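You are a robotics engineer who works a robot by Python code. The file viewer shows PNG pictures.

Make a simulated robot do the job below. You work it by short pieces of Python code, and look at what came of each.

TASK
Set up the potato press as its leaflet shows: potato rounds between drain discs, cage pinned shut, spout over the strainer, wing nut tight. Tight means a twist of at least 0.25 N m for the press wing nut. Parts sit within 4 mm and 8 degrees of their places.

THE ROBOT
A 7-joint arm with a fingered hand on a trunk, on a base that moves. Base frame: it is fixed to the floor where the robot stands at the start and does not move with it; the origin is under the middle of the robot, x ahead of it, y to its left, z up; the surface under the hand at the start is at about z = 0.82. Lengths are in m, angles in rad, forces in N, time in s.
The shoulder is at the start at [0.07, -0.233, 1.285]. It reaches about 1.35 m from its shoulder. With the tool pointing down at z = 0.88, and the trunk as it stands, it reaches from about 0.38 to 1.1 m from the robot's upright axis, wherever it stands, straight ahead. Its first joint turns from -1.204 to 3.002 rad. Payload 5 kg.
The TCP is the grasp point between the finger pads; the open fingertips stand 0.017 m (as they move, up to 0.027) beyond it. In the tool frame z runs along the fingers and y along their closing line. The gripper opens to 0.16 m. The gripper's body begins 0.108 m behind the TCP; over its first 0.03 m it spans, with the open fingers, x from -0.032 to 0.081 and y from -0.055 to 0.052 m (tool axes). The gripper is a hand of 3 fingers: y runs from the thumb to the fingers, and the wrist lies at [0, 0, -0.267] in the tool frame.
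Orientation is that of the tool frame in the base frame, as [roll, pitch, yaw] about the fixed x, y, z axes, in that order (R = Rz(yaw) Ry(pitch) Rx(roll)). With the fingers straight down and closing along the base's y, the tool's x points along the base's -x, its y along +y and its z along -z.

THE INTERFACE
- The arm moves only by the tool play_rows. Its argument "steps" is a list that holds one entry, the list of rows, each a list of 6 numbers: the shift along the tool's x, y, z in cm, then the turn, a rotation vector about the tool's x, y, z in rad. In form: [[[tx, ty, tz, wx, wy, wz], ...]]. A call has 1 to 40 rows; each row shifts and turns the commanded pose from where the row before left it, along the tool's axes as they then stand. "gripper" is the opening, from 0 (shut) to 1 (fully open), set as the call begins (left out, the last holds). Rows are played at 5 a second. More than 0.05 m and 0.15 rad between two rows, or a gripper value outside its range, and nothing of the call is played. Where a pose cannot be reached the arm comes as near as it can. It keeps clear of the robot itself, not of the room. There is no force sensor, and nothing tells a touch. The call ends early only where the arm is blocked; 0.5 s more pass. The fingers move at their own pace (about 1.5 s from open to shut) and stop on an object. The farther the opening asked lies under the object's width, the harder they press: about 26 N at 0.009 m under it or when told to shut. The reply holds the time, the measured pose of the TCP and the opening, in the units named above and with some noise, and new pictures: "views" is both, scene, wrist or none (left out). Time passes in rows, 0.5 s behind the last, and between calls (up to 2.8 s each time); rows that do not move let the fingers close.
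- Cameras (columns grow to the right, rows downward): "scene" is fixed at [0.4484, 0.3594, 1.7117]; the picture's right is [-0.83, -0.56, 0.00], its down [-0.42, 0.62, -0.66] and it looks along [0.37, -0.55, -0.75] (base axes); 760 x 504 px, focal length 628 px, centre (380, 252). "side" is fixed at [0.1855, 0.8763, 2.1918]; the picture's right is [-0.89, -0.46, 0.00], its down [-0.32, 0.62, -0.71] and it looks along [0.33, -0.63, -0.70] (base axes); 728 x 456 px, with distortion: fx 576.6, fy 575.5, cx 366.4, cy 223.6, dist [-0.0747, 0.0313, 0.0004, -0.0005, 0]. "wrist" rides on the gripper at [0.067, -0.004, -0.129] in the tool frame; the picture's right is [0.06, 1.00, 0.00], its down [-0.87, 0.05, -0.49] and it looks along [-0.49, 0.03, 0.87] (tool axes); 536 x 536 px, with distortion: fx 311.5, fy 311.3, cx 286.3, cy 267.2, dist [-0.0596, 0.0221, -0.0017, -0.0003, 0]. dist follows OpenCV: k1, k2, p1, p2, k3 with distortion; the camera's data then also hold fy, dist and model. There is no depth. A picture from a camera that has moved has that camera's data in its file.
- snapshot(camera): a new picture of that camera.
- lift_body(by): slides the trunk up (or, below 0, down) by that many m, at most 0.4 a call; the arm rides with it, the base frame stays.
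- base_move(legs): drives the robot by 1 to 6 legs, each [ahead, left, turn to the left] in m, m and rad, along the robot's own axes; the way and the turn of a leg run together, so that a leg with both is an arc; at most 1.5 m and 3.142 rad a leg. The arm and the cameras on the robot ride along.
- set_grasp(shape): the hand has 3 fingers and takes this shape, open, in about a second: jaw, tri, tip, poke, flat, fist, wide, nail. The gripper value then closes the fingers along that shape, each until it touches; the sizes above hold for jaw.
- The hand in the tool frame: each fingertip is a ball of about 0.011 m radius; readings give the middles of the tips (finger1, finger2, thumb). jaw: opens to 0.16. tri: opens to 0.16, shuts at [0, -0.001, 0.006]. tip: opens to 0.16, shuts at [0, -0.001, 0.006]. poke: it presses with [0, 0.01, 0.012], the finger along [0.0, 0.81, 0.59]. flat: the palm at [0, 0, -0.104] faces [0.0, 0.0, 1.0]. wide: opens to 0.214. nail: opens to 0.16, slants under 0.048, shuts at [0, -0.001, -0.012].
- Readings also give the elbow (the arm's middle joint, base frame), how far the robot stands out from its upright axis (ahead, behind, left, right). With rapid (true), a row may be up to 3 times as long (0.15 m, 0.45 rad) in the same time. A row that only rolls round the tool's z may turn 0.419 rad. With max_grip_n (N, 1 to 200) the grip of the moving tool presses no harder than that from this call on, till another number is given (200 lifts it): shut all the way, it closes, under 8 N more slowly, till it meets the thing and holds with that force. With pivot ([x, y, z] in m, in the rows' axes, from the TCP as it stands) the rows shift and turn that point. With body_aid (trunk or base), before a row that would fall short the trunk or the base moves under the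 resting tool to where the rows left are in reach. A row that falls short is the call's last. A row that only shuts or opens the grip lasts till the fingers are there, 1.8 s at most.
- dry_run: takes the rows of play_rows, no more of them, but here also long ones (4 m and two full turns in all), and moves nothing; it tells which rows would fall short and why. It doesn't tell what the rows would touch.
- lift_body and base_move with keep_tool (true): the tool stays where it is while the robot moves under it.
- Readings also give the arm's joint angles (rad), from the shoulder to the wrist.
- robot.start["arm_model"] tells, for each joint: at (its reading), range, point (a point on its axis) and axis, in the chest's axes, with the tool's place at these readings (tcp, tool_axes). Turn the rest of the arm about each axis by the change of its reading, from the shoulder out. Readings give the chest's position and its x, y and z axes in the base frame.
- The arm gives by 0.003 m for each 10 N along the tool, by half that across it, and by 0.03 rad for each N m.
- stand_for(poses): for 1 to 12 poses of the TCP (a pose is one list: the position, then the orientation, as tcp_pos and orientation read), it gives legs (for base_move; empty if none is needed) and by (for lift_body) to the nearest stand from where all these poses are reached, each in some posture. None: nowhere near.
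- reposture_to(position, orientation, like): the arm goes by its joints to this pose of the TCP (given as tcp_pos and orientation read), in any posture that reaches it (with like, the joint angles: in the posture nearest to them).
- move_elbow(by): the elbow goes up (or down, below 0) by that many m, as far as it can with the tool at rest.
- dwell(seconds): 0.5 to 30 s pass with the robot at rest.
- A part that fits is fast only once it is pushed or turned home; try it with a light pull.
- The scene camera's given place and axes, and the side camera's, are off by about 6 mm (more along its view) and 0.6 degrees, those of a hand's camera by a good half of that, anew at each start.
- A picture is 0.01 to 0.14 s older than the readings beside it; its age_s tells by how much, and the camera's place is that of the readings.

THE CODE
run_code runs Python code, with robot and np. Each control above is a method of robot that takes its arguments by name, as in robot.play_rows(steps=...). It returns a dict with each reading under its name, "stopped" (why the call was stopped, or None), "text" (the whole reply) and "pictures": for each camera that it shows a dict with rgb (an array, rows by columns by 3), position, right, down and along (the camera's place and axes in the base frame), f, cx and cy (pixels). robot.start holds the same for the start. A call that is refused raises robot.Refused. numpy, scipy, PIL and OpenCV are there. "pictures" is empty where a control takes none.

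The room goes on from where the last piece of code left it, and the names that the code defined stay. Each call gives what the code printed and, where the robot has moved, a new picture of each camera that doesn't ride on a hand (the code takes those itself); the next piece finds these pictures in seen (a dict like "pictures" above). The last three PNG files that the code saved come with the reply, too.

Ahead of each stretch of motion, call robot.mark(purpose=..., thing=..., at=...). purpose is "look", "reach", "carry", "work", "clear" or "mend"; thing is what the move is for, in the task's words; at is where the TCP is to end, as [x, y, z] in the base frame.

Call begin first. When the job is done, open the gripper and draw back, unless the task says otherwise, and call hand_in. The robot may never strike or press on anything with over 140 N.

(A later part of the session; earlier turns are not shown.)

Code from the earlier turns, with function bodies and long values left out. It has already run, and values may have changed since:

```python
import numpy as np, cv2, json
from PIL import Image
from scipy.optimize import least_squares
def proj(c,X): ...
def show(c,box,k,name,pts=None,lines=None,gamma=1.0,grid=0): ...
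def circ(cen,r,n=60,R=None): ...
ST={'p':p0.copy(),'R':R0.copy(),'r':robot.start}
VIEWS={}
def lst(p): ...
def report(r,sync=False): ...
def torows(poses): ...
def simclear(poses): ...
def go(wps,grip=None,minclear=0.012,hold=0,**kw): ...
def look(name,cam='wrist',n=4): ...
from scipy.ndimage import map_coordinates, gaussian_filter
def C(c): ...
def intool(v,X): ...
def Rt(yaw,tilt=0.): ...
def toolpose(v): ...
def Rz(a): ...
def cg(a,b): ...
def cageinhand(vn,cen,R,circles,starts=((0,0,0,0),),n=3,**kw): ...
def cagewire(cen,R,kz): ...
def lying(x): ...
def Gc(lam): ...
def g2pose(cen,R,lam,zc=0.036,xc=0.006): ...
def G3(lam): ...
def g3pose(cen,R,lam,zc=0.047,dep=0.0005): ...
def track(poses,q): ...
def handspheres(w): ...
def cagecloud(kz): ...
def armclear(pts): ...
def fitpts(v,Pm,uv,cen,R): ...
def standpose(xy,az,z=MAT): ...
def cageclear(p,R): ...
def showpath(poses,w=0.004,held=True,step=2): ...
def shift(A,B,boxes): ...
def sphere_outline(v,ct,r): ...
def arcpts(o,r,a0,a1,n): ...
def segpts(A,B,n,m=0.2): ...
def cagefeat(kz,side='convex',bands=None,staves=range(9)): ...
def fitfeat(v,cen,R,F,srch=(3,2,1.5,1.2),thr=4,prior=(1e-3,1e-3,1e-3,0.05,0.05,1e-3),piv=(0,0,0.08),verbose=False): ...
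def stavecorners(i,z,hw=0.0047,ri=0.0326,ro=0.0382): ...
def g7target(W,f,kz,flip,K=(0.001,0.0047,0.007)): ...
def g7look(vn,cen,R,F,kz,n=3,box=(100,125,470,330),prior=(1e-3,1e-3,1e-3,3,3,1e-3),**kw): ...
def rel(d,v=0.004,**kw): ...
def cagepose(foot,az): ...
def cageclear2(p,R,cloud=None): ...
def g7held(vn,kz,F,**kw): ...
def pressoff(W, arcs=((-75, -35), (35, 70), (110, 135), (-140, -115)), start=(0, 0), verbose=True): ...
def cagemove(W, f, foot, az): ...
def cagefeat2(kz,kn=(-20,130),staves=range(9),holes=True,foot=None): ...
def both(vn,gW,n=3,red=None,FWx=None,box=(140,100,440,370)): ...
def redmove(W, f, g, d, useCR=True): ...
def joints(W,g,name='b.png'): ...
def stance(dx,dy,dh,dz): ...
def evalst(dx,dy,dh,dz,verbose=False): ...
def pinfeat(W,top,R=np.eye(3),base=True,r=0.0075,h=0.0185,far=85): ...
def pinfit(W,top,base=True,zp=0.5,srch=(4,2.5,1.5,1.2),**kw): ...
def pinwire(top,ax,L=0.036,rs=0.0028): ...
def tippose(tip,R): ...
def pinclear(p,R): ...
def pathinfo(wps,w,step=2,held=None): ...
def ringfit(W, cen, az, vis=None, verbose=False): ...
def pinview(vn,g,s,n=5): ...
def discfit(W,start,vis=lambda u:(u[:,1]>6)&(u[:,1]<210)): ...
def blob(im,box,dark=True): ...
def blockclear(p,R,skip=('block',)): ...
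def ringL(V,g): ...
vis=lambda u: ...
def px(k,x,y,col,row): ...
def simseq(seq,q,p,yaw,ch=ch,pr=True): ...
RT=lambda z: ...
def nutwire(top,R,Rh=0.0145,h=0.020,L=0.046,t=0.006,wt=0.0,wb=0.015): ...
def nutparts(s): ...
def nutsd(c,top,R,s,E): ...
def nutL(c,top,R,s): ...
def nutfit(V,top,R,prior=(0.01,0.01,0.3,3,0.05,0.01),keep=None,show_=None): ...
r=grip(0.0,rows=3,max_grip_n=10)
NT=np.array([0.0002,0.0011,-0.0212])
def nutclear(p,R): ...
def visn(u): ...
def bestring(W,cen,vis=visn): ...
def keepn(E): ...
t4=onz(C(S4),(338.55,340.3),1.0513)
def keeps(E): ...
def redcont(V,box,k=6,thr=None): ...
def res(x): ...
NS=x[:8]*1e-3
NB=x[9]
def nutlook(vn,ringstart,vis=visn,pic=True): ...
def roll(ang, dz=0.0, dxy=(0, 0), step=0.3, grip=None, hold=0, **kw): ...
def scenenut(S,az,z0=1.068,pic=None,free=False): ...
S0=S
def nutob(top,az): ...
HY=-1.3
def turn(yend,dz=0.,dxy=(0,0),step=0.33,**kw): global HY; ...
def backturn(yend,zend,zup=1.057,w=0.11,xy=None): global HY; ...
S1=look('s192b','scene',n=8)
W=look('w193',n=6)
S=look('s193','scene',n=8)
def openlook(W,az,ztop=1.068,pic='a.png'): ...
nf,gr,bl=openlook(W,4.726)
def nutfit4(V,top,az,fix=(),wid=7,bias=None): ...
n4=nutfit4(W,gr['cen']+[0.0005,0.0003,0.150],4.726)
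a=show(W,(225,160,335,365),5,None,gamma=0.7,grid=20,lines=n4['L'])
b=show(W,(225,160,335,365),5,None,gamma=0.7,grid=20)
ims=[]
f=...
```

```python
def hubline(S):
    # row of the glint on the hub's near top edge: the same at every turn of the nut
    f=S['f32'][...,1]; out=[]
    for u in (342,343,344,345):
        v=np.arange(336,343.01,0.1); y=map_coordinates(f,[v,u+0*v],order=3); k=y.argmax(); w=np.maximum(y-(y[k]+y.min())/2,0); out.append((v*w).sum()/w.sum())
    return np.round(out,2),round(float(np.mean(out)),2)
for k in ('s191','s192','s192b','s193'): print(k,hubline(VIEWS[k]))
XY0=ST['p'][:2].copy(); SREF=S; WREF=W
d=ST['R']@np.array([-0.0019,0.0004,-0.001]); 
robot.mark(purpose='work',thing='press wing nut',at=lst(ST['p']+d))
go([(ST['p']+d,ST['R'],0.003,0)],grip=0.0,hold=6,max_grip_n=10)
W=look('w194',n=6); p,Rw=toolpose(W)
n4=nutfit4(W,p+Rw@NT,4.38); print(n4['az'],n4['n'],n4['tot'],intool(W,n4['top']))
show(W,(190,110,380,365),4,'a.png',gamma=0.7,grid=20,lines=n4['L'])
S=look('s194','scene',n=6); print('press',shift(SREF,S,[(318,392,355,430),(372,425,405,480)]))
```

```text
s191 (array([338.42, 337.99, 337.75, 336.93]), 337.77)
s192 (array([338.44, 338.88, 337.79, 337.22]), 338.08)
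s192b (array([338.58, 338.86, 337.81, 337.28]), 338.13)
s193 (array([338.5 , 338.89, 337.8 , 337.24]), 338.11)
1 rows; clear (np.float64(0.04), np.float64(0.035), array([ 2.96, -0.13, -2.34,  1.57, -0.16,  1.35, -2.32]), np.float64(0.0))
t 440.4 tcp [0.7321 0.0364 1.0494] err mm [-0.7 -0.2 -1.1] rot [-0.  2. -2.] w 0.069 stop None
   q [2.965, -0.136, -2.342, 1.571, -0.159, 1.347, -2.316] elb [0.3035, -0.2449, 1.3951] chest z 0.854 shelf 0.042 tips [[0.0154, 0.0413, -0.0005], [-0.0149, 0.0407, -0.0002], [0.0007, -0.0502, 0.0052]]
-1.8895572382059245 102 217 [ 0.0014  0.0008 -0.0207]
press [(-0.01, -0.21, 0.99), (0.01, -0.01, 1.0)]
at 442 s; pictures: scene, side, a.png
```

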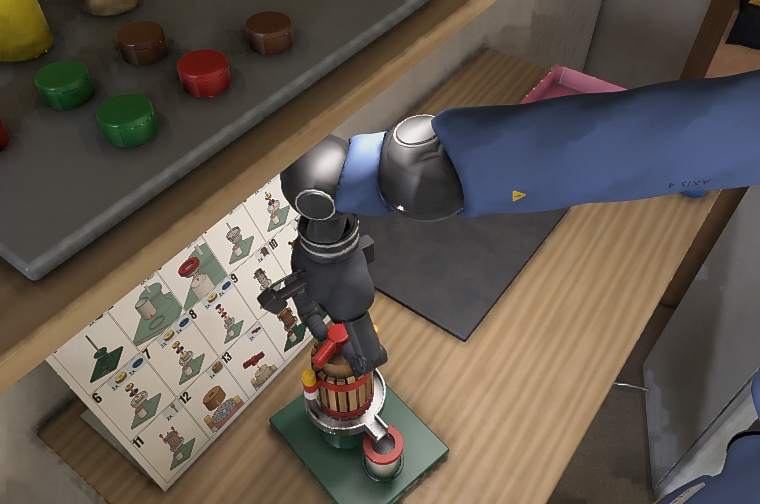

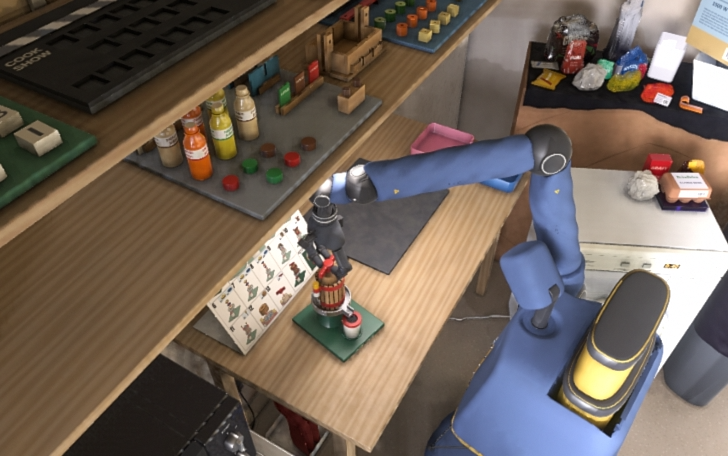

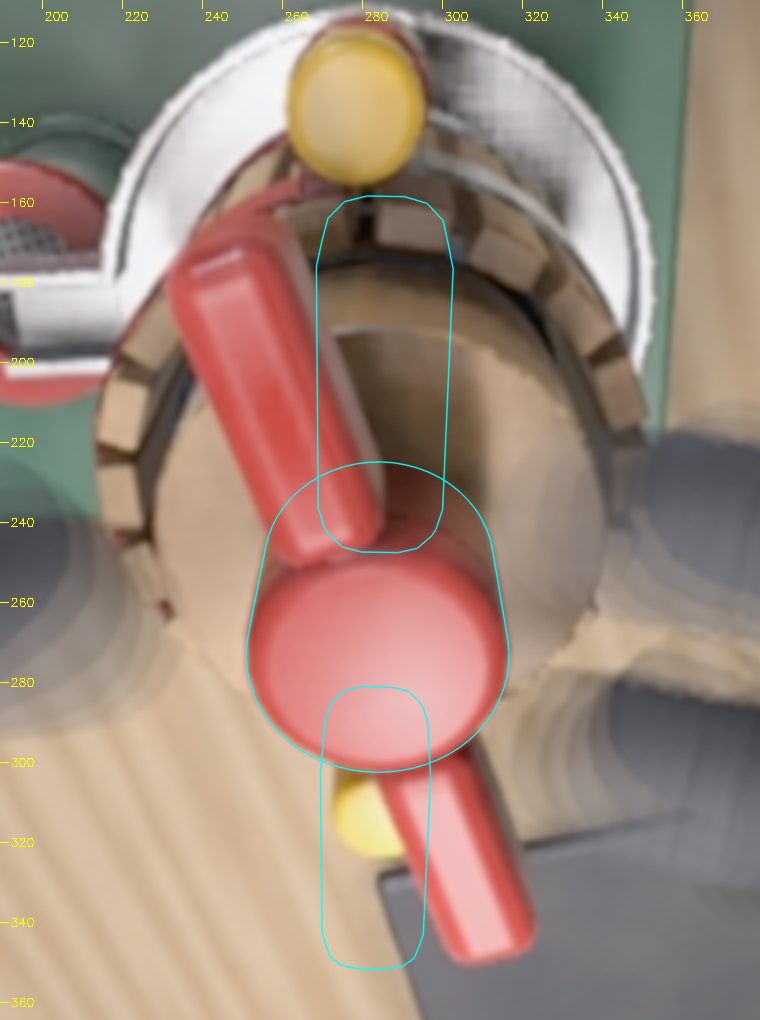

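```python
r=robot.snapshot(camera='wrist'); print(r['clock'],r['width'],r['fingertips'])
W=look('w195',n=6); p,Rw=toolpose(W)
n4=nutfit4(W,p+Rw@NT,4.42); print(n4['az'],n4['n'],n4['tot'],intool(W,n4['top']))
show(W,(190,110,380,365),4,'a.png',gamma=0.7,grid=20,lines=n4['L'])
S=look('s195','scene',n=6); print('press',shift(SREF,S,[(318,392,355,430),(372,425,405,480)]))
```

```text
Traceback (most recent call last):
  File "code278", line 1, in <module>
    r=robot.snapshot(camera='wrist'); print(r['clock'],r['width'],r['fingertips'])
                                            ~^^^^^^^^^
KeyError: 'clock'
at 442 s; pictures: none, as the robot has not moved
```

```python
W=look('w195',n=6); p,Rw=toolpose(W)
n4=nutfit4(W,p+Rw@NT,4.42); print(n4['az'],n4['n'],n4['tot'],intool(W,n4['top']))
show(W,(190,110,380,365),4,'a.png',gamma=0.7,grid=20,lines=n4['L'])
S=look('s195','scene',n=6); print('press',shift(SREF,S,[(318,392,355,430),(372,425,405,480)]))
```

```text
-1.84850233599869 111 233 [ 0.0022  0.0004 -0.0219]
press [(-0.01, -0.21, 0.99), (0.01, -0.01, 1.0)]
at 442 s; pictures: a.png
```

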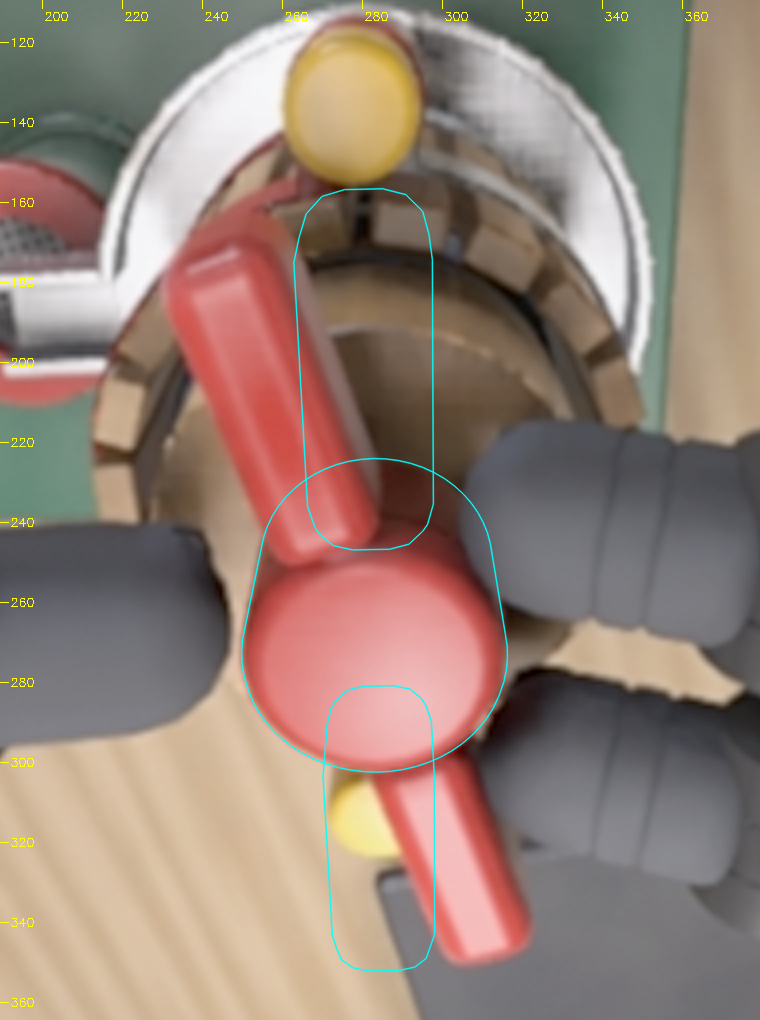

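```python
def turn(yend,dz=0.,dxy=(0,0),step=0.38,pre=0,grip=None,ramp=True,**kw):
    global HY
    ang=HY-yend; a=[0.06,0.14,0.28] if ramp and ang>1.5 else []; b=[0.26,0.1] if a else []
    rest=ang-sum(a)-sum(b); n=int(np.ceil(rest/step-1e-9)); ws=np.r_[np.zeros(pre),a,np.full(n,rest/n),b]; t=np.cumsum(ws)/ang
    p=ST['p'].copy(); poses=[(p+np.r_[np.array(dxy)*min(1,x*ang/min(ang,3.5)),dz*x],Rt(HY-ang*x)) for x in t]
    sc=simclear(poses); print(len(poses),'rows',sc[:3])
    if sc[0]<0.013: raise RuntimeError('shelf')
    rows=[[0. if abs(v)<1e-9 else v for v in r] for r in torows(poses)]
    d=robot.dry_run(steps=[rows])
    if 'every row is in reach' not in d['text']: raise RuntimeError(d['text'])
    if grip is not None: kw['gripper']=float(grip/0.16)
    r=robot.play_rows(steps=[rows],**kw); ST['p'],ST['R']=poses[-1]; HY=yend; report(r)
    if r['stopped']: print(r['text']); raise RuntimeError('stopped')
    return r
def griplook(n):
    W=look('w%d'%n,n=6); p,Rw=toolpose(W); S=look('s%d'%n,'scene',n=8)
    fits=[nutfit4(W,p+Rw@NT,HY+a) for a in (0.,0.12,0.25,0.4)]; n4=max(fits,key=lambda f:f['n'])
    lag=(n4['az']-HY+np.pi)%(2*np.pi)-np.pi
    print('lag',round(lag,3),n4['n'],n4['tot'],'top in tool',(intool(W,n4['top'])*1000).round(1),'tool err',((p-ST['p'])*1000).round(1),'hub glint',hubline(S),'press',shift(SREF,S,[(318,392,355,430),(372,425,405,480)]))
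    a=show(W,(190,110,380,365),3,None,gamma=0.7,grid=20,lines=n4['L']); b=show(S,(280,290,410,443),5,None,gamma=0.8,grid=10)
    Image.fromarray(np.hstack([a,b])).save('a.png'); return W,S,n4
turn(-1.58,-0.0014,XY0-ST['p'][:2],pre=1,grip=0.011,max_grip_n=15)
W,S,n4=griplook(196)
```

```text
20 rows (np.float64(0.022), np.float64(0.022), array([ 2.65, -0.07, -1.84,  1.41, -1.47,  1.12,  2.77]))
t 446.8 tcp [0.7341 0.0375 1.0487] err mm [ 1.  -1.  -0.4] rot [-3.  2. -6.] w 0.019 stop None
   q [2.707, -0.082, -1.915, 1.436, -1.346, 1.175, 2.84] elb [0.4234, -0.2928, 1.354] chest z 0.854 shelf 0.029 tips [[0.0151, 0.0165, -0.0121], [-0.015, 0.0213, -0.0117], [-0.0003, -0.0232, -0.014]]
lag 0.327 184 306 top in tool [  0.9   0.5 -24. ] tool err [-0.6 -2.2 -1.6] hub glint (array([339.3 , 339.06, 338.92, 338.08]), 338.84) press [(-0.01, -0.11, 0.98), (0.06, -0.06, 0.99)]
at 447 s; pictures: scene, side, a.png
```

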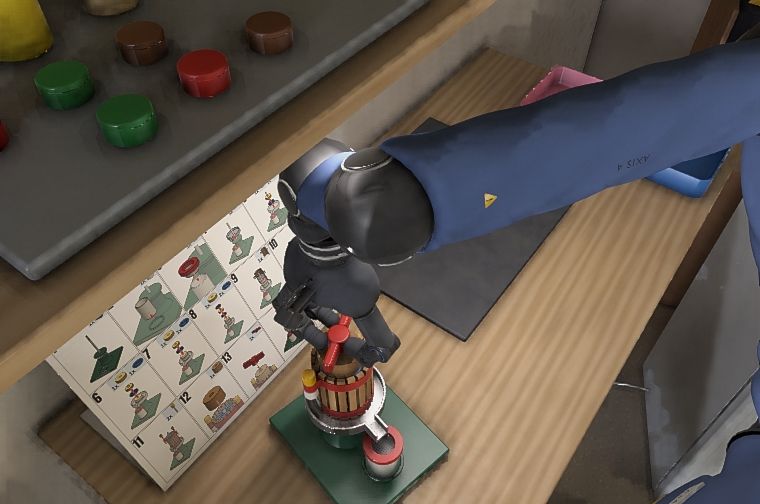

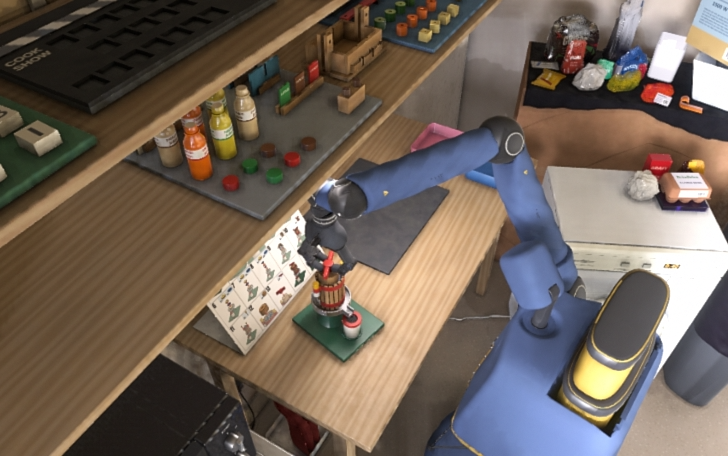

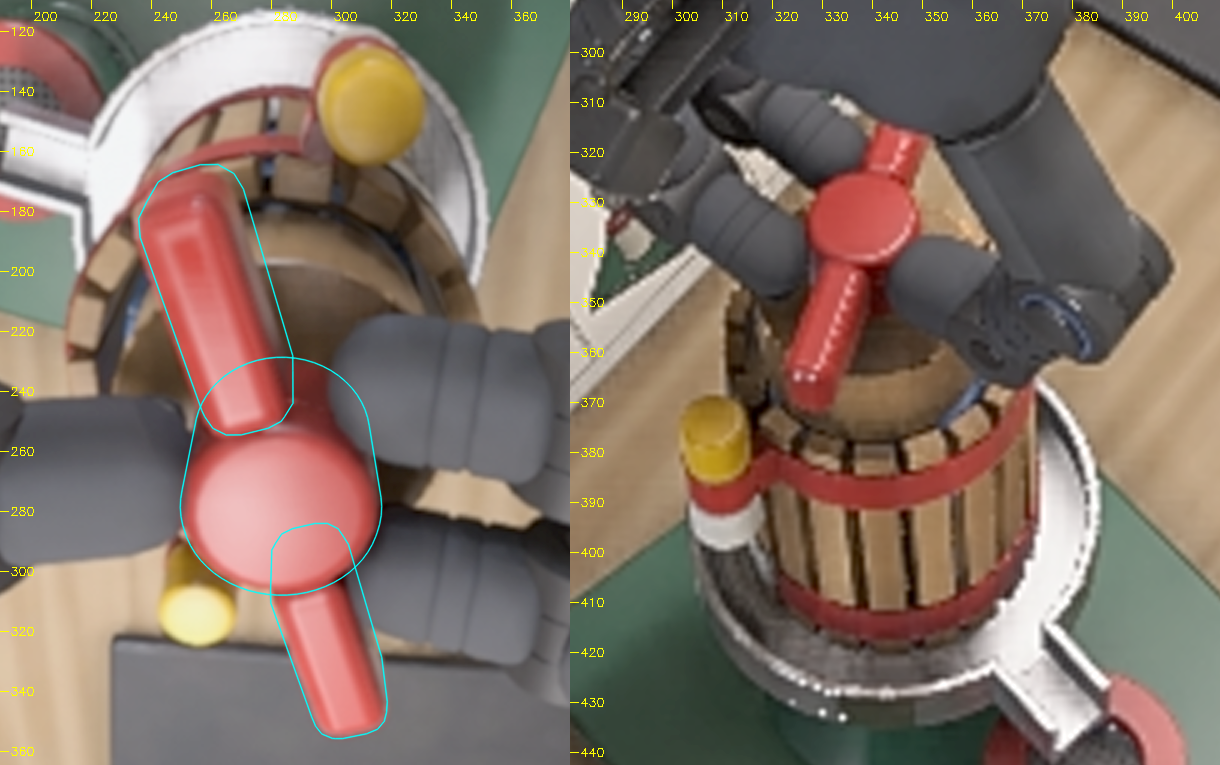

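```python
def backturn(yend,zend,zup=1.056,w=0.11,xy=None):
    global HY
    p=ST['p'].copy(); xy=p[:2] if xy is None else np.array(xy); tot=yend-HY
    a=[0,0.05,0.14,0.28]; b=[0.28,0.14,0.05]; rest=tot-sum(a)-sum(b); n=int(np.ceil(rest/0.40)); ws=np.r_[a,np.full(n,rest/n),b]; ys=HY+np.cumsum(ws); poses=[]
    for i,y in enumerate(ys):
        t=max(0,(i-(len(ys)-3))/2); z=p[2]+(zup-p[2])*min(1,(i+1)/3); z+=(zend-zup)*t
        poses.append((np.r_[p[:2]*(1-t)+xy*t,z],Rt(y)))
    sc=simclear(poses); print(len(poses),'rows',sc[:3])
    if sc[0]<0.013: raise RuntimeError('shelf')
    rows=[[0. if abs(v)<1e-9 else v for v in r] for r in torows(poses)]
    d=robot.dry_run(steps=[rows])
    if 'every row is in reach' not in d['text']: raise RuntimeError(d['text'])
    robot.mark(purpose='reach',thing='press wing nut',at=lst(poses[-1][0]))
    r=robot.play_rows(steps=[rows],gripper=w/0.16,max_grip_n=200); ST['p'],ST['R']=poses[-1]; HY=yend; report(r)
    if r['stopped']: print(r['text']); raise RuntimeError('stopped')
def openlook2(n,az,ztop):
    W=look('w%d'%n,n=6); S=look('s%d'%n,'scene',n=8); c=C(W); p,Rw=toolpose(W)
    top=np.r_[(p+Rw@[0,0.001,0])[:2],ztop]; n4=nutfit4(W,top,az); n4=nutfit4(W,n4['top'],n4['az'])
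    def vis(u): return (u[:,1]<255).all() and (nutsd(c,n4['top'],n4['R'],NS,u)>3).all()
    gr=bestring(W,np.r_[n4['top'][:2]-[0.0005,0.0003],0.9185],vis)
    P_,T_=arcpts((0,0,-0.0003),0.0279,0,355,72); st=np.r_[n4['top'][:2],gr['cen'][2]+0.121]; u=proj(c,P_+st); ok=nutsd(c,n4['top'],n4['R'],NS,u)>5
    bl=fitfeat(W,st,np.eye(3),[('b',P_[ok],T_[ok])],srch=(4,3,2,1.5),prior=(1e-3,1e-3,1e-3,50,50,50),piv=(0,0,0))
    print('az',round(n4['az'],3),'lag',round((n4['az']-HY+np.pi)%(2*np.pi)-np.pi,3),n4['n'],n4['tot'],'top in tool',(intool(W,n4['top'])*1000).round(1),'| ring',gr['cen'],round(np.arctan2(gr['R'][1,0],gr['R'][0,0]),3),gr['n'],gr['tot'])
    print('nut top-ring',((n4['top']-gr['cen'])*1000).round(1),'block-ring',((bl['cen']-gr['cen'])*1000).round(1),bl['n'],bl['tot'],'gap',round((n4['bot']-bl['cen'])[2]*1000,1),'hub glint',hubline(S),'press',shift(SREF,S,[(318,392,355,430),(372,425,405,480)]))
    a=show(W,(205,110,365,365),3,None,gamma=0.7,grid=20,lines=n4['L']+[proj(c,circ(bl['cen'],0.028))]); b=show(S,(280,290,410,443),5,None,gamma=0.8,grid=10)
    Image.fromarray(np.hstack([a,b])).save('a.png'); return W,S,n4,gr,bl
backturn(4.70,1.0493,xy=XY0+Rt(4.70)[:2,:]@np.array([-0.0013,0.0004,0]))
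W,S,n4,gr,bl=openlook2(197,5.03,1.068)
```

```text
21 rows (np.float64(0.025), np.float64(0.019), array([ 2.97, -0.14, -2.35,  1.58, -0.12,  1.34, -2.64]))
t 451.5 tcp [0.7342 0.0371 1.0478] err mm [ 0.7 -0.1 -1.5] rot [0. 5. 2.] w 0.1094 stop None
   q [2.964, -0.14, -2.349, 1.571, -0.136, 1.346, -2.651] elb [0.3045, -0.2478, 1.3918] chest z 0.8541 shelf 0.042 tips [[0.0154, 0.0653, 0.0056], [-0.0144, 0.0661, 0.0067], [0.0001, -0.0677, 0.0054]]
az -1.249 lag 0.334 218 455 top in tool [  2.2  -1.  -23.9] | ring [0.7321 0.0357 0.9187] -0.262 84 110
nut top-ring [  0.8   1.7 152.3] block-ring [  1.   -0.4 121.1] 24 43 gap 7.2 hub glint (array([339.79, 339.37, 338.9 , 337.99]), 339.01) press [(-0.03, -0.25, 0.97), (0.02, -0.01, 1.0)]
at 452 s; pictures: scene, side, a.png
```

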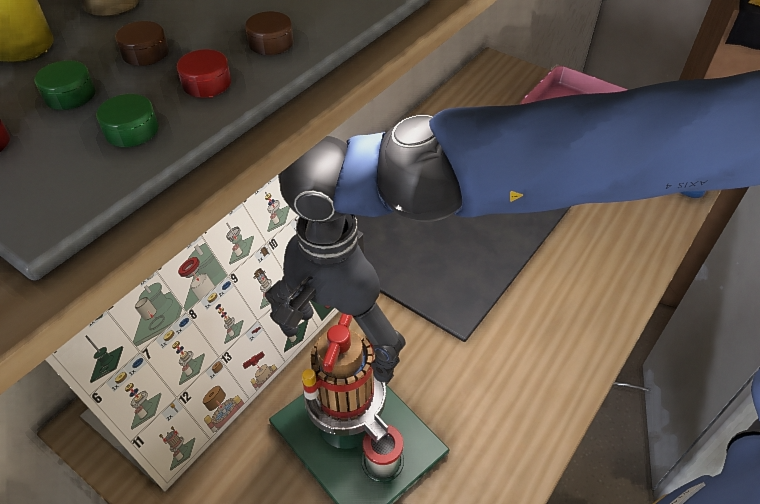

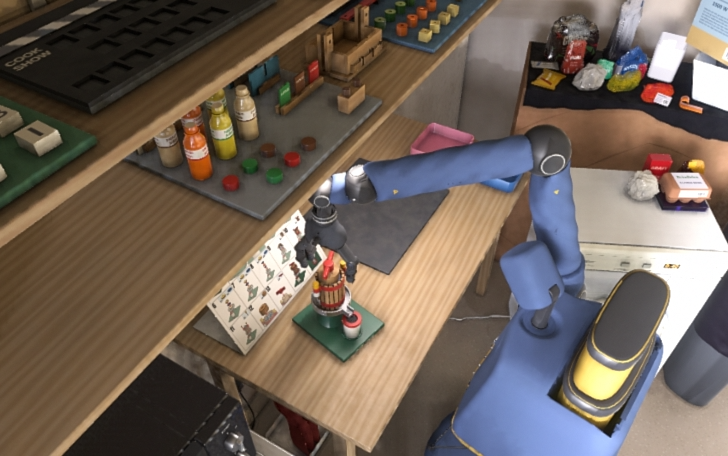

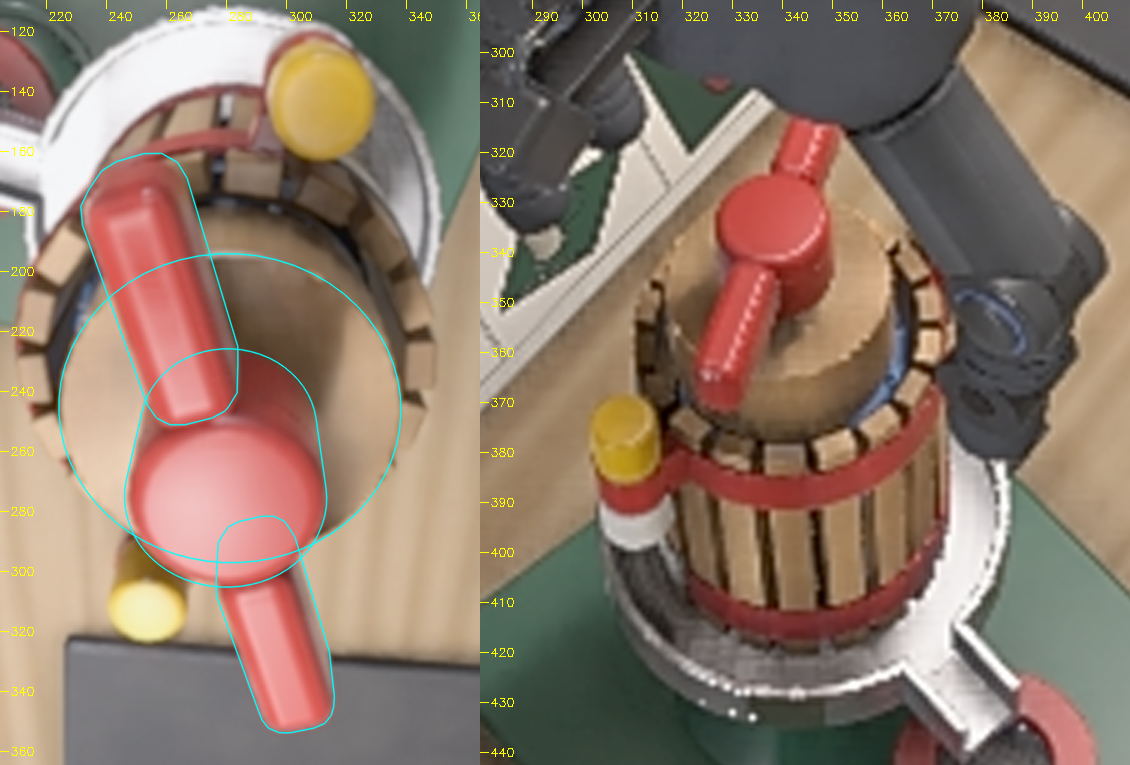

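```python
def stroke(yend,dz,shift0=(0,0,0),xyend=None,wclose=0.013,pre=4,step=0.38):
    global HY
    ang=HY-yend; a=[0.04,0.14,0.28]; b=[0.26,0.1]; rest=ang-sum(a)-sum(b); n=int(np.ceil(rest/step-1e-9)); ws=np.r_[np.zeros(pre),a,np.full(n,rest/n),b]; t=np.cumsum(ws)/ang
    p=ST['p']+ST['R']@np.array(shift0); dxy=np.zeros(2) if xyend is None else np.array(xyend)-p[:2]
    poses=[(p+np.r_[dxy*min(1,x*ang/min(ang,4.0)),dz*x],Rt(HY-ang*x)) for x in t]
    sc=simclear(poses); print(len(poses),'rows',sc[:3])
    if sc[0]<0.013: raise RuntimeError('shelf')
    rows=[[0. if abs(v)<1e-9 else v for v in r] for r in torows(poses)]
    d=robot.dry_run(steps=[rows])
    if 'every row is in reach' not in d['text']: raise RuntimeError(d['text'])
    robot.mark(purpose='work',thing='press wing nut',at=lst(poses[-1][0]))
    r=robot.play_rows(steps=[rows],gripper=wclose/0.16,max_grip_n=200); ST['p'],ST['R']=poses[-1]; HY=yend; report(r)
    if r['stopped']: print(r['text']); raise RuntimeError('stopped')
    return r
stroke(-1.58,-0.0015,shift0=(0,-0.001,0),xyend=XY0)
W,S,n4=griplook(198)
```

```text
24 rows (np.float64(0.022), np.float64(0.022), array([ 2.65, -0.07, -1.83,  1.41, -1.47,  1.11,  2.78]))
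t 456.8 tcp [0.7331 0.0374 1.0459] err mm [ 0.  -1.1 -1.9] rot [-4.  1. -9.] w 0.019 stop None
   q [2.704, -0.08, -1.909, 1.438, -1.353, 1.169, 2.84] elb [0.4229, -0.296, 1.3568] chest z 0.8538 shelf 0.031 tips [[0.0151, 0.0156, -0.0125], [-0.0151, 0.0232, -0.012], [-0.0003, -0.0217, -0.0138]]
lag 0.417 183 428 top in tool [ -0.    0.9 -23.4] tool err [ 0.  -1.3 -1.2] hub glint (array([340.42, 338.96, 339.86, 338.95]), 339.55) press [(-0.02, -0.1, 0.98), (0.08, -0.07, 0.99)]
at 457 s; pictures: scene, side, a.png
```

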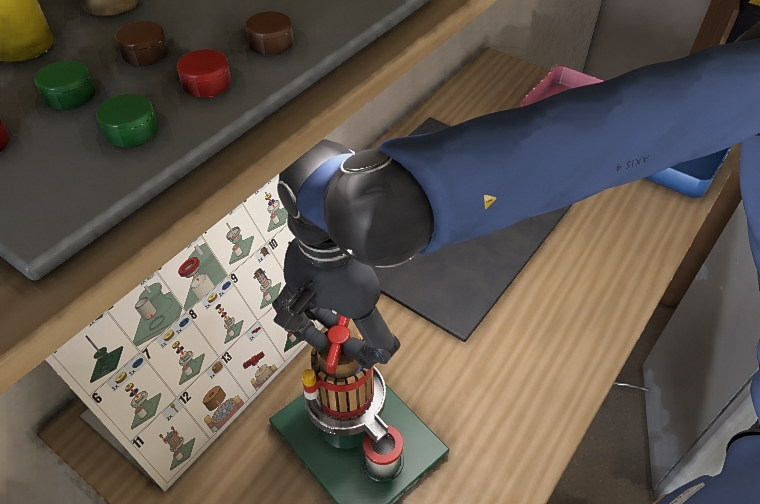

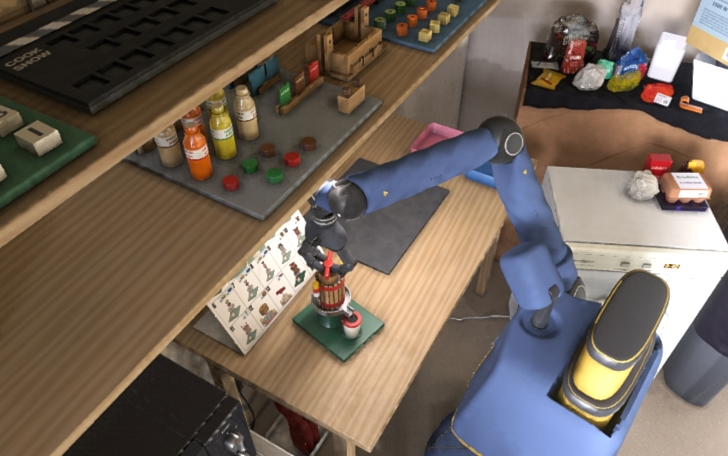

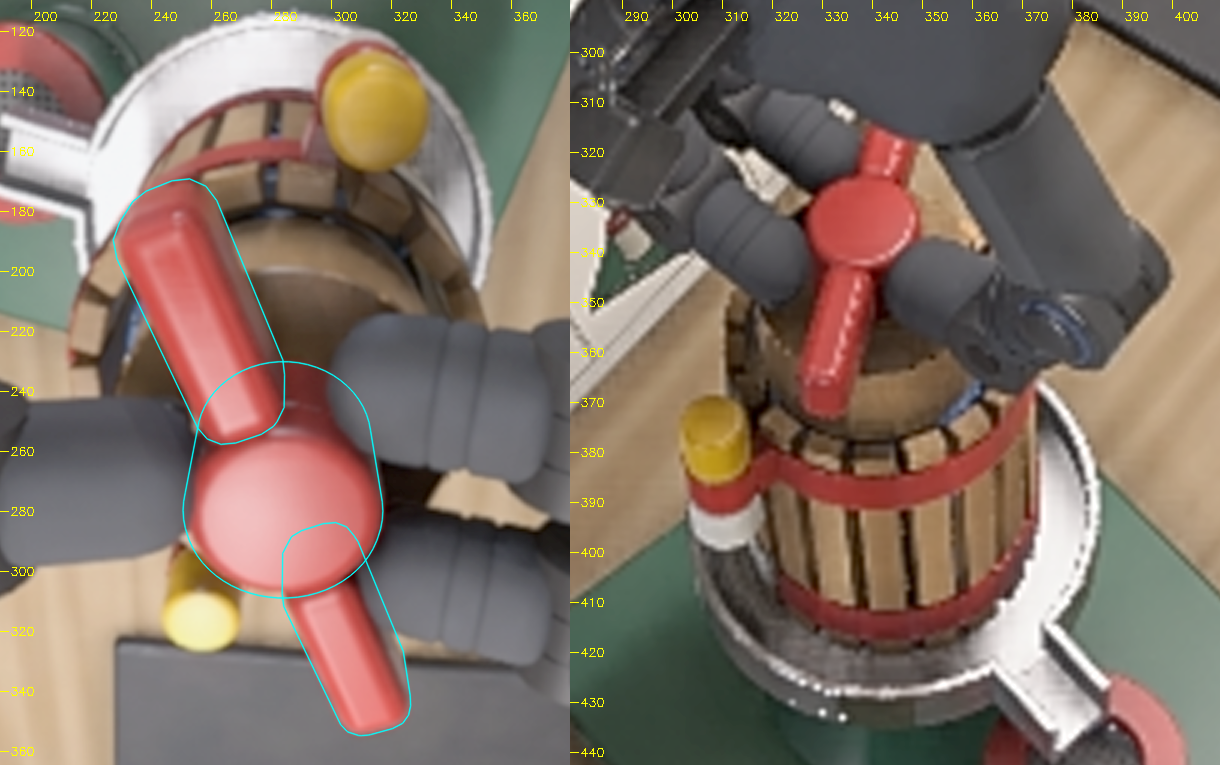

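```python
backturn(4.95,1.0485,xy=XY0+np.array([-0.0003,-0.0012]))
W,S,n4,gr,bl=openlook2(199,5.12,1.0665)
a=show(S,(312,318,368,372),14,None,gamma=0.7,grid=10); c=C(W); b=show(W,(250,185,320,252.5),11.2,None,gamma=0.6,grid=10)
h=min(a.shape[0],b.shape[0]); Image.fromarray(np.hstack([a[:h],b[:h]])).save('b.png')
```

```text
21 rows (np.float64(0.025), np.float64(0.019), array([ 2.97, -0.13, -2.35,  1.57, -0.13,  1.34, -2.89]))
t 461.6 tcp [0.7326 0.0374 1.0459] err mm [-0.2  0.1 -2.6] rot [-4. -3.  2.] w 0.109 stop None
   q [2.962, -0.136, -2.33, 1.573, -0.202, 1.34, -2.948] elb [0.3065, -0.2476, 1.3974] chest z 0.8551 shelf 0.045 tips [[0.0146, 0.065, 0.0071], [-0.0149, 0.0651, 0.0058], [0.0009, -0.0661, 0.0048]]
az -1.17 lag 0.163 268 450 top in tool [  0.2   0.3 -20.6] | ring [0.7302 0.0366 0.9203] -0.265 83 116
nut top-ring [  1.    0.2 147.9] block-ring [  1.5  -1.  120.7] 31 47 gap 3.3 hub glint (array([340.91, 339.1 , 339.76, 338.89]), 339.66) press [(-0.09, -0.06, 0.9), (-0.21, 0.01, 0.97)]
at 462 s; pictures: scene, side, a.png, b.png
```

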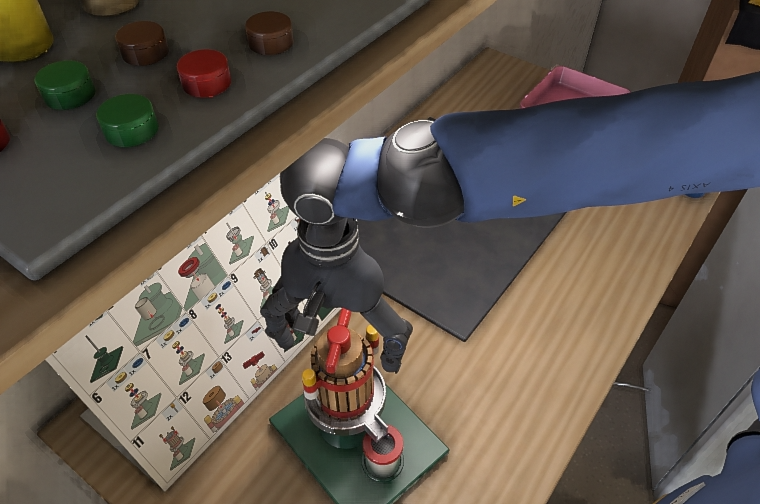

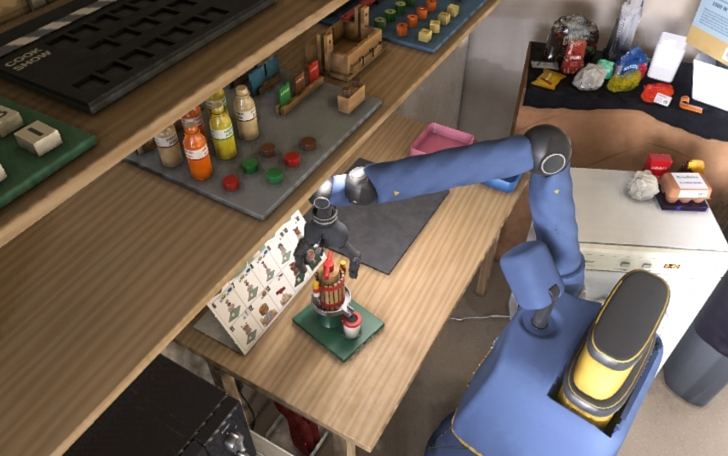

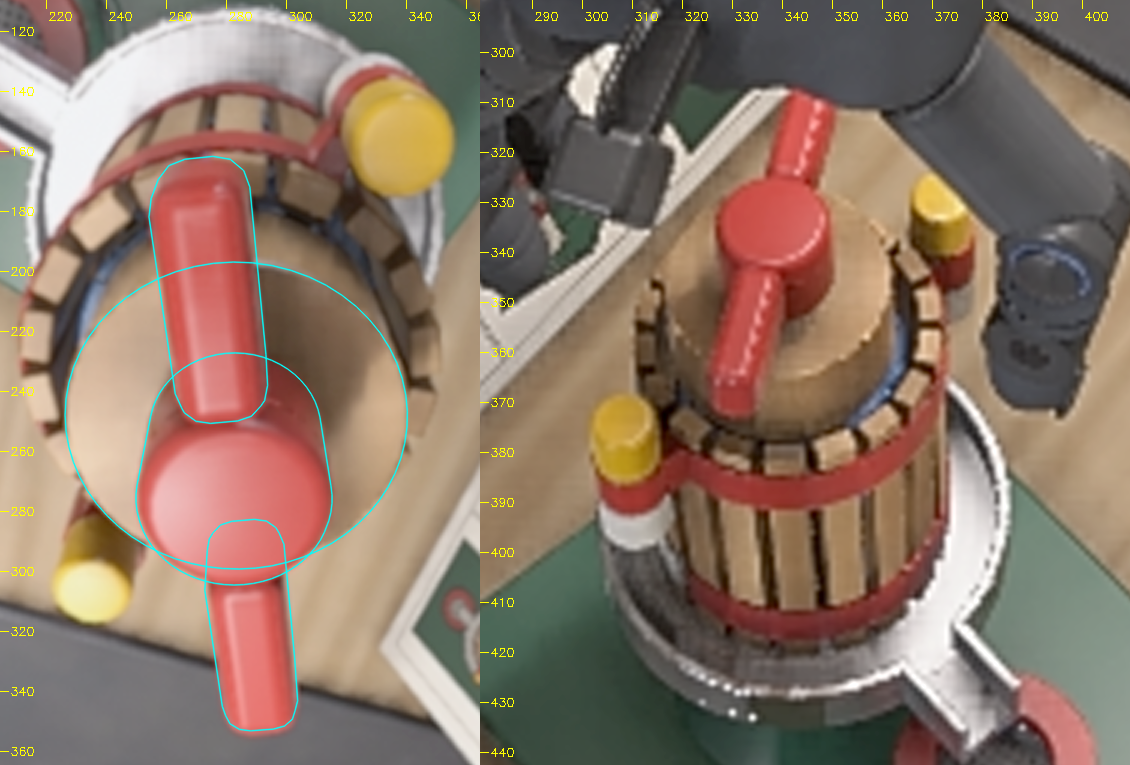

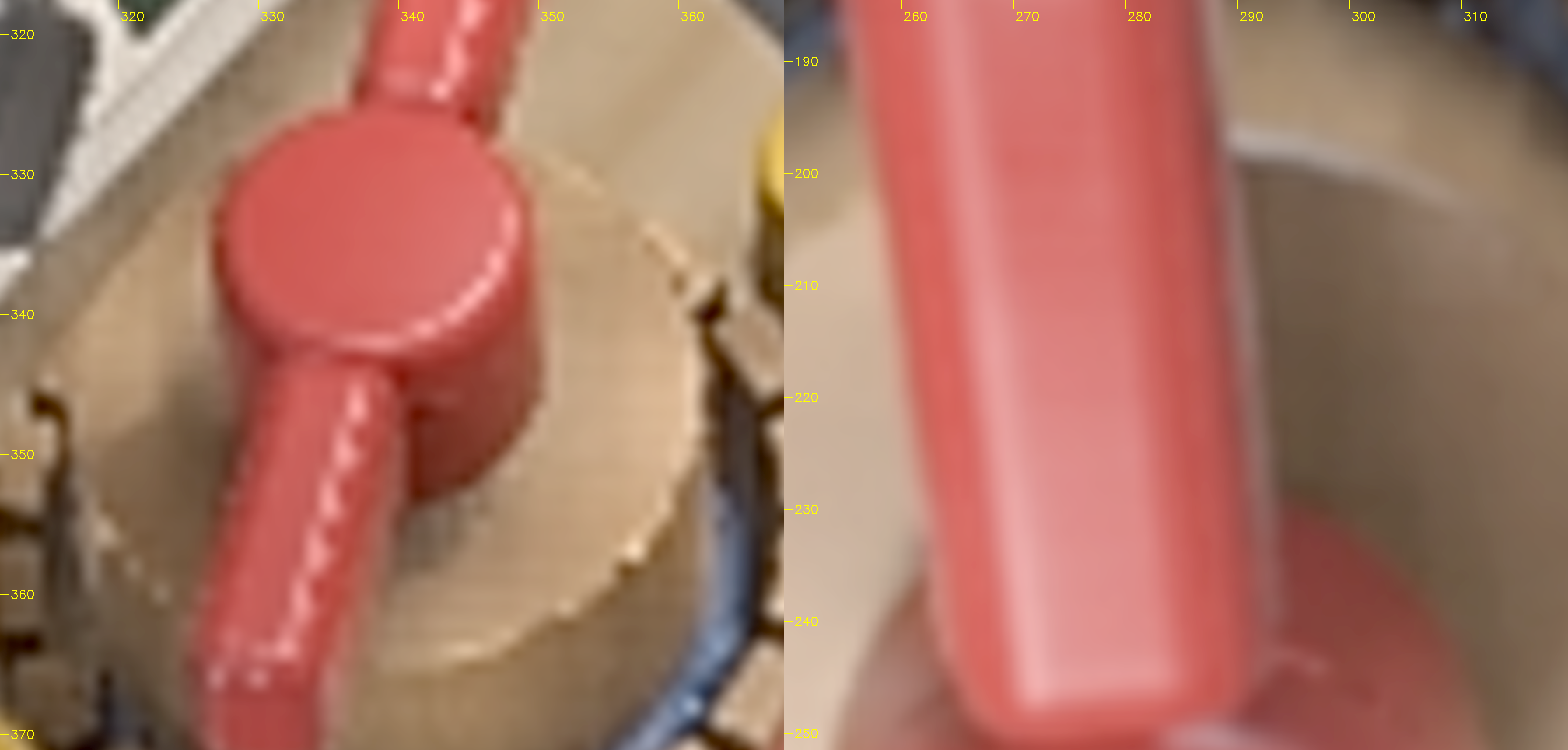

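```python
PITCH=0.0015/(2*np.pi)
def lagnow(n=2,guess=(0.,0.15,0.3,0.45,0.6,0.8)):
    W=look('tmp',n=n); p,Rw=toolpose(W); yaw=np.arctan2(-Rw[1,0],-Rw[0,0])
    n4=max([nutfit4(W,p+Rw@NT,yaw+a) for a in guess],key=lambda f:f['n'])
    return (n4['az']-yaw+np.pi)%(2*np.pi)-np.pi,n4,W
stroke(0.5,-4.45*PITCH,xyend=XY0)
l0,n4,W=lagnow(); print('lag',round(l0,3),n4['n'],intool(W,n4['top']))
if l0<0.27:
    for y in (-0.55,-1.58):
        turn(y,-1.04*PITCH,step=0.3); l,n4,W=lagnow(); print('lag',round(l,3),n4['n'],intool(W,n4['top']))
        if l-l0>0.08: break
        l0=l
W,S,n4=griplook(200)
```

```text
19 rows (np.float64(0.024), np.float64(0.024), array([ 2.65, -0.07, -1.84,  1.41, -1.47,  1.12,  0.69]))
t 467.7 tcp [0.7325 0.0358 1.0456] err mm [-0.6 -2.7 -1.8] rot [-1.  6. -5.] w 0.0159 stop None
   q [2.704, -0.08, -1.915, 1.438, -1.347, 1.176, 0.756] elb [0.424, -0.2976, 1.3524] chest z 0.8534 shelf 0.031 tips [[0.0154, 0.0162, -0.011], [-0.0153, 0.0164, -0.0119], [0.0004, -0.0238, -0.0133]]
lag 0.172 256 [ 0.0006 -0.0004 -0.0206]
4 rows (np.float64(0.024), np.float64(0.024), array([ 2.65, -0.07, -1.84,  1.41, -1.47,  1.11,  1.75]))
t 469.0 tcp [0.7341 0.0377 1.0445] err mm [ 1.  -0.8 -2.7] rot [ 1.  2. -4.] w 0.016 stop None
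   q [2.737, -0.082, -1.96, 1.461, -1.241, 1.206, 1.874] elb [0.4068, -0.2886, 1.3619] chest z 0.8539 shelf 0.036 tips [[0.015, 0.0163, -0.0122], [-0.0153, 0.0164, -0.0119], [0.0004, -0.0238, -0.0133]]
lag 0.174 277 [ 0.0005 -0.0006 -0.0213]
4 rows (np.float64(0.024), np.float64(0.024), array([ 2.65, -0.07, -1.83,  1.41, -1.47,  1.11,  2.78]))
t 470.2 tcp [0.7333 0.0369 1.0442] err mm [ 0.2 -1.6 -2.7] rot [-1. -4. -3.] w 0.0159 stop None
   q [2.726, -0.08, -1.943, 1.454, -1.278, 1.189, 2.882] elb [0.4122, -0.2925, 1.358] chest z 0.8537 shelf 0.035 tips [[0.015, 0.0161, -0.0115], [-0.0153, 0.0164, -0.0119], [0.0004, -0.0238, -0.0133]]
lag 0.172 214 [ 0.0007 -0.0004 -0.0227]
lag 0.183 207 322 top in tool [  0.6  -0.4 -22.3] tool err [-0.9 -2.9 -1.7] hub glint (array([341.86, 340.95, 339.56, 339.83]), 340.55) press [(-0.01, -0.1, 0.98), (0.09, -0.05, 0.99)]
at 470 s; pictures: scene, side, a.png
```

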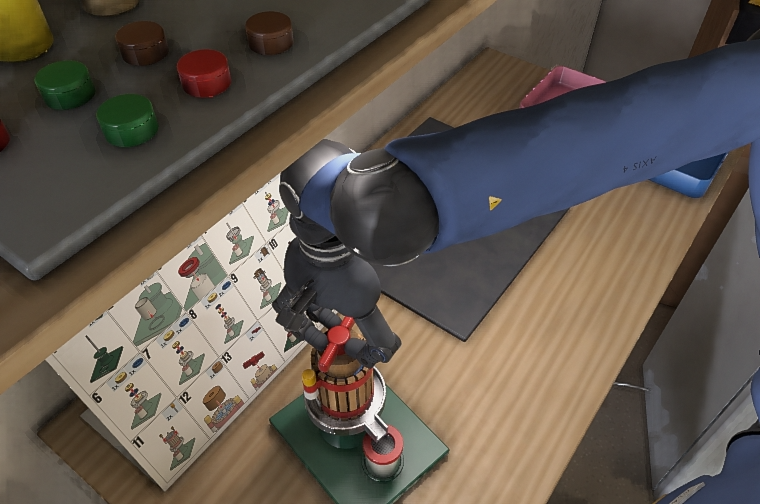

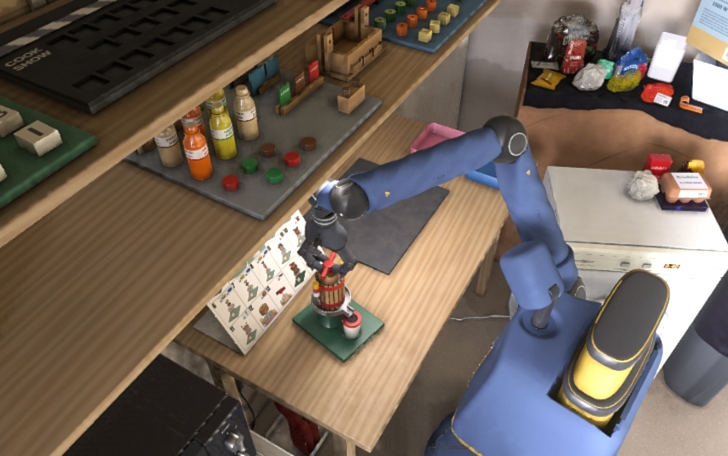

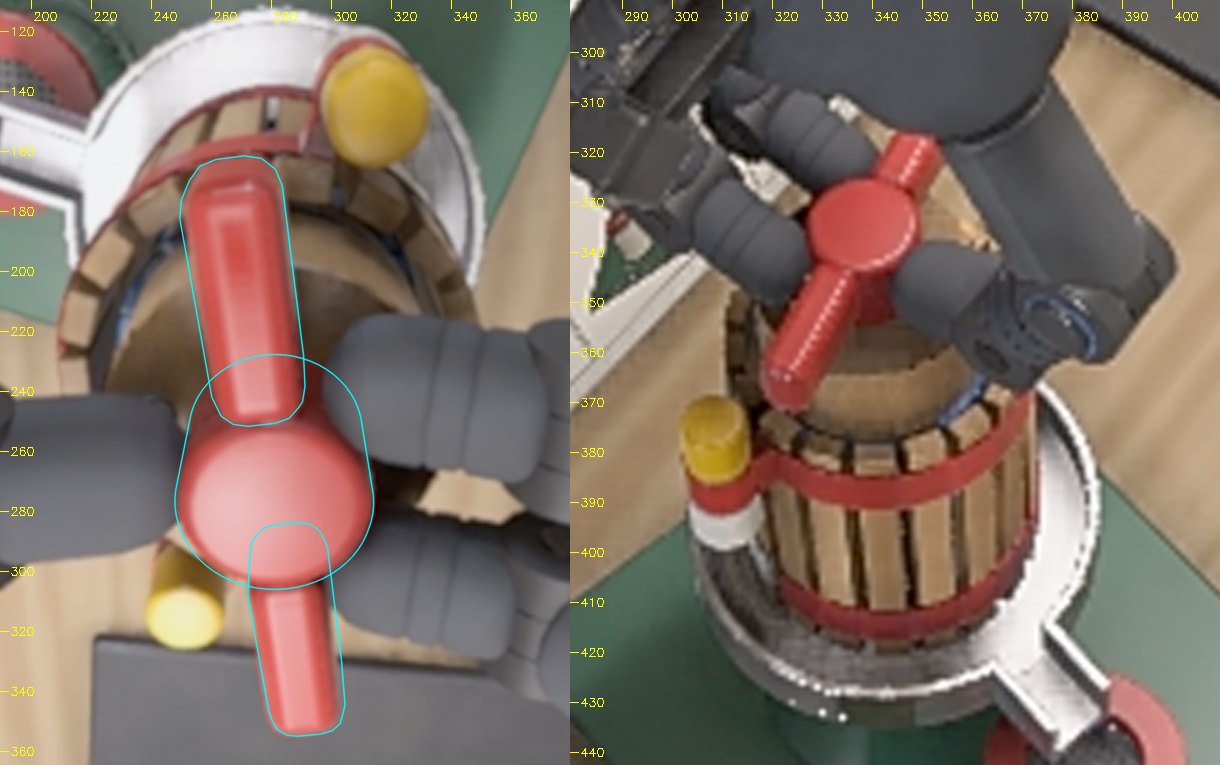

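```python
backturn(4.95,1.047,xy=XY0+np.array([-0.0003,-0.0012]))
W,S,n4,gr,bl=openlook2(201,4.88,1.065)
a=show(VIEWS['s199'],(312,318,368,372),12,None,gamma=0.7,grid=10); b=show(S,(312,318,368,372),12,None,gamma=0.7,grid=10)
Image.fromarray(np.hstack([a,b])).save('b.png')
```

```text
21 rows (np.float64(0.029), np.float64(0.019), array([ 2.97, -0.14, -2.35,  1.57, -0.11,  1.34, -2.88]))
t 474.9 tcp [0.7329 0.0358 1.0431] err mm [ 0.1 -1.5 -3.9] rot [-5. -2.  1.] w 0.1086 stop None
   q [2.962, -0.136, -2.332, 1.578, -0.194, 1.339, -2.941] elb [0.3089, -0.2483, 1.394] chest z 0.8533 shelf 0.047 tips [[0.0151, 0.0661, 0.0062], [-0.0154, 0.0649, 0.0063], [-0.0003, -0.0671, 0.0049]]
az -1.408 lag -0.074 337 440 top in tool [  0.7   0.6 -21.7] | ring [0.7325 0.0354 0.9192] -0.264 80 114
nut top-ring [  1.1   0.1 146.3] block-ring [  1.6  -1.1 120.7] 39 48 gap 1.6 hub glint (array([341.84, 340.92, 339.7 , 339.59]), 340.51) press [(-0.08, -0.07, 0.91), (-0.19, 0.02, 0.96)]
at 475 s; pictures: scene, side, a.png, b.png
```

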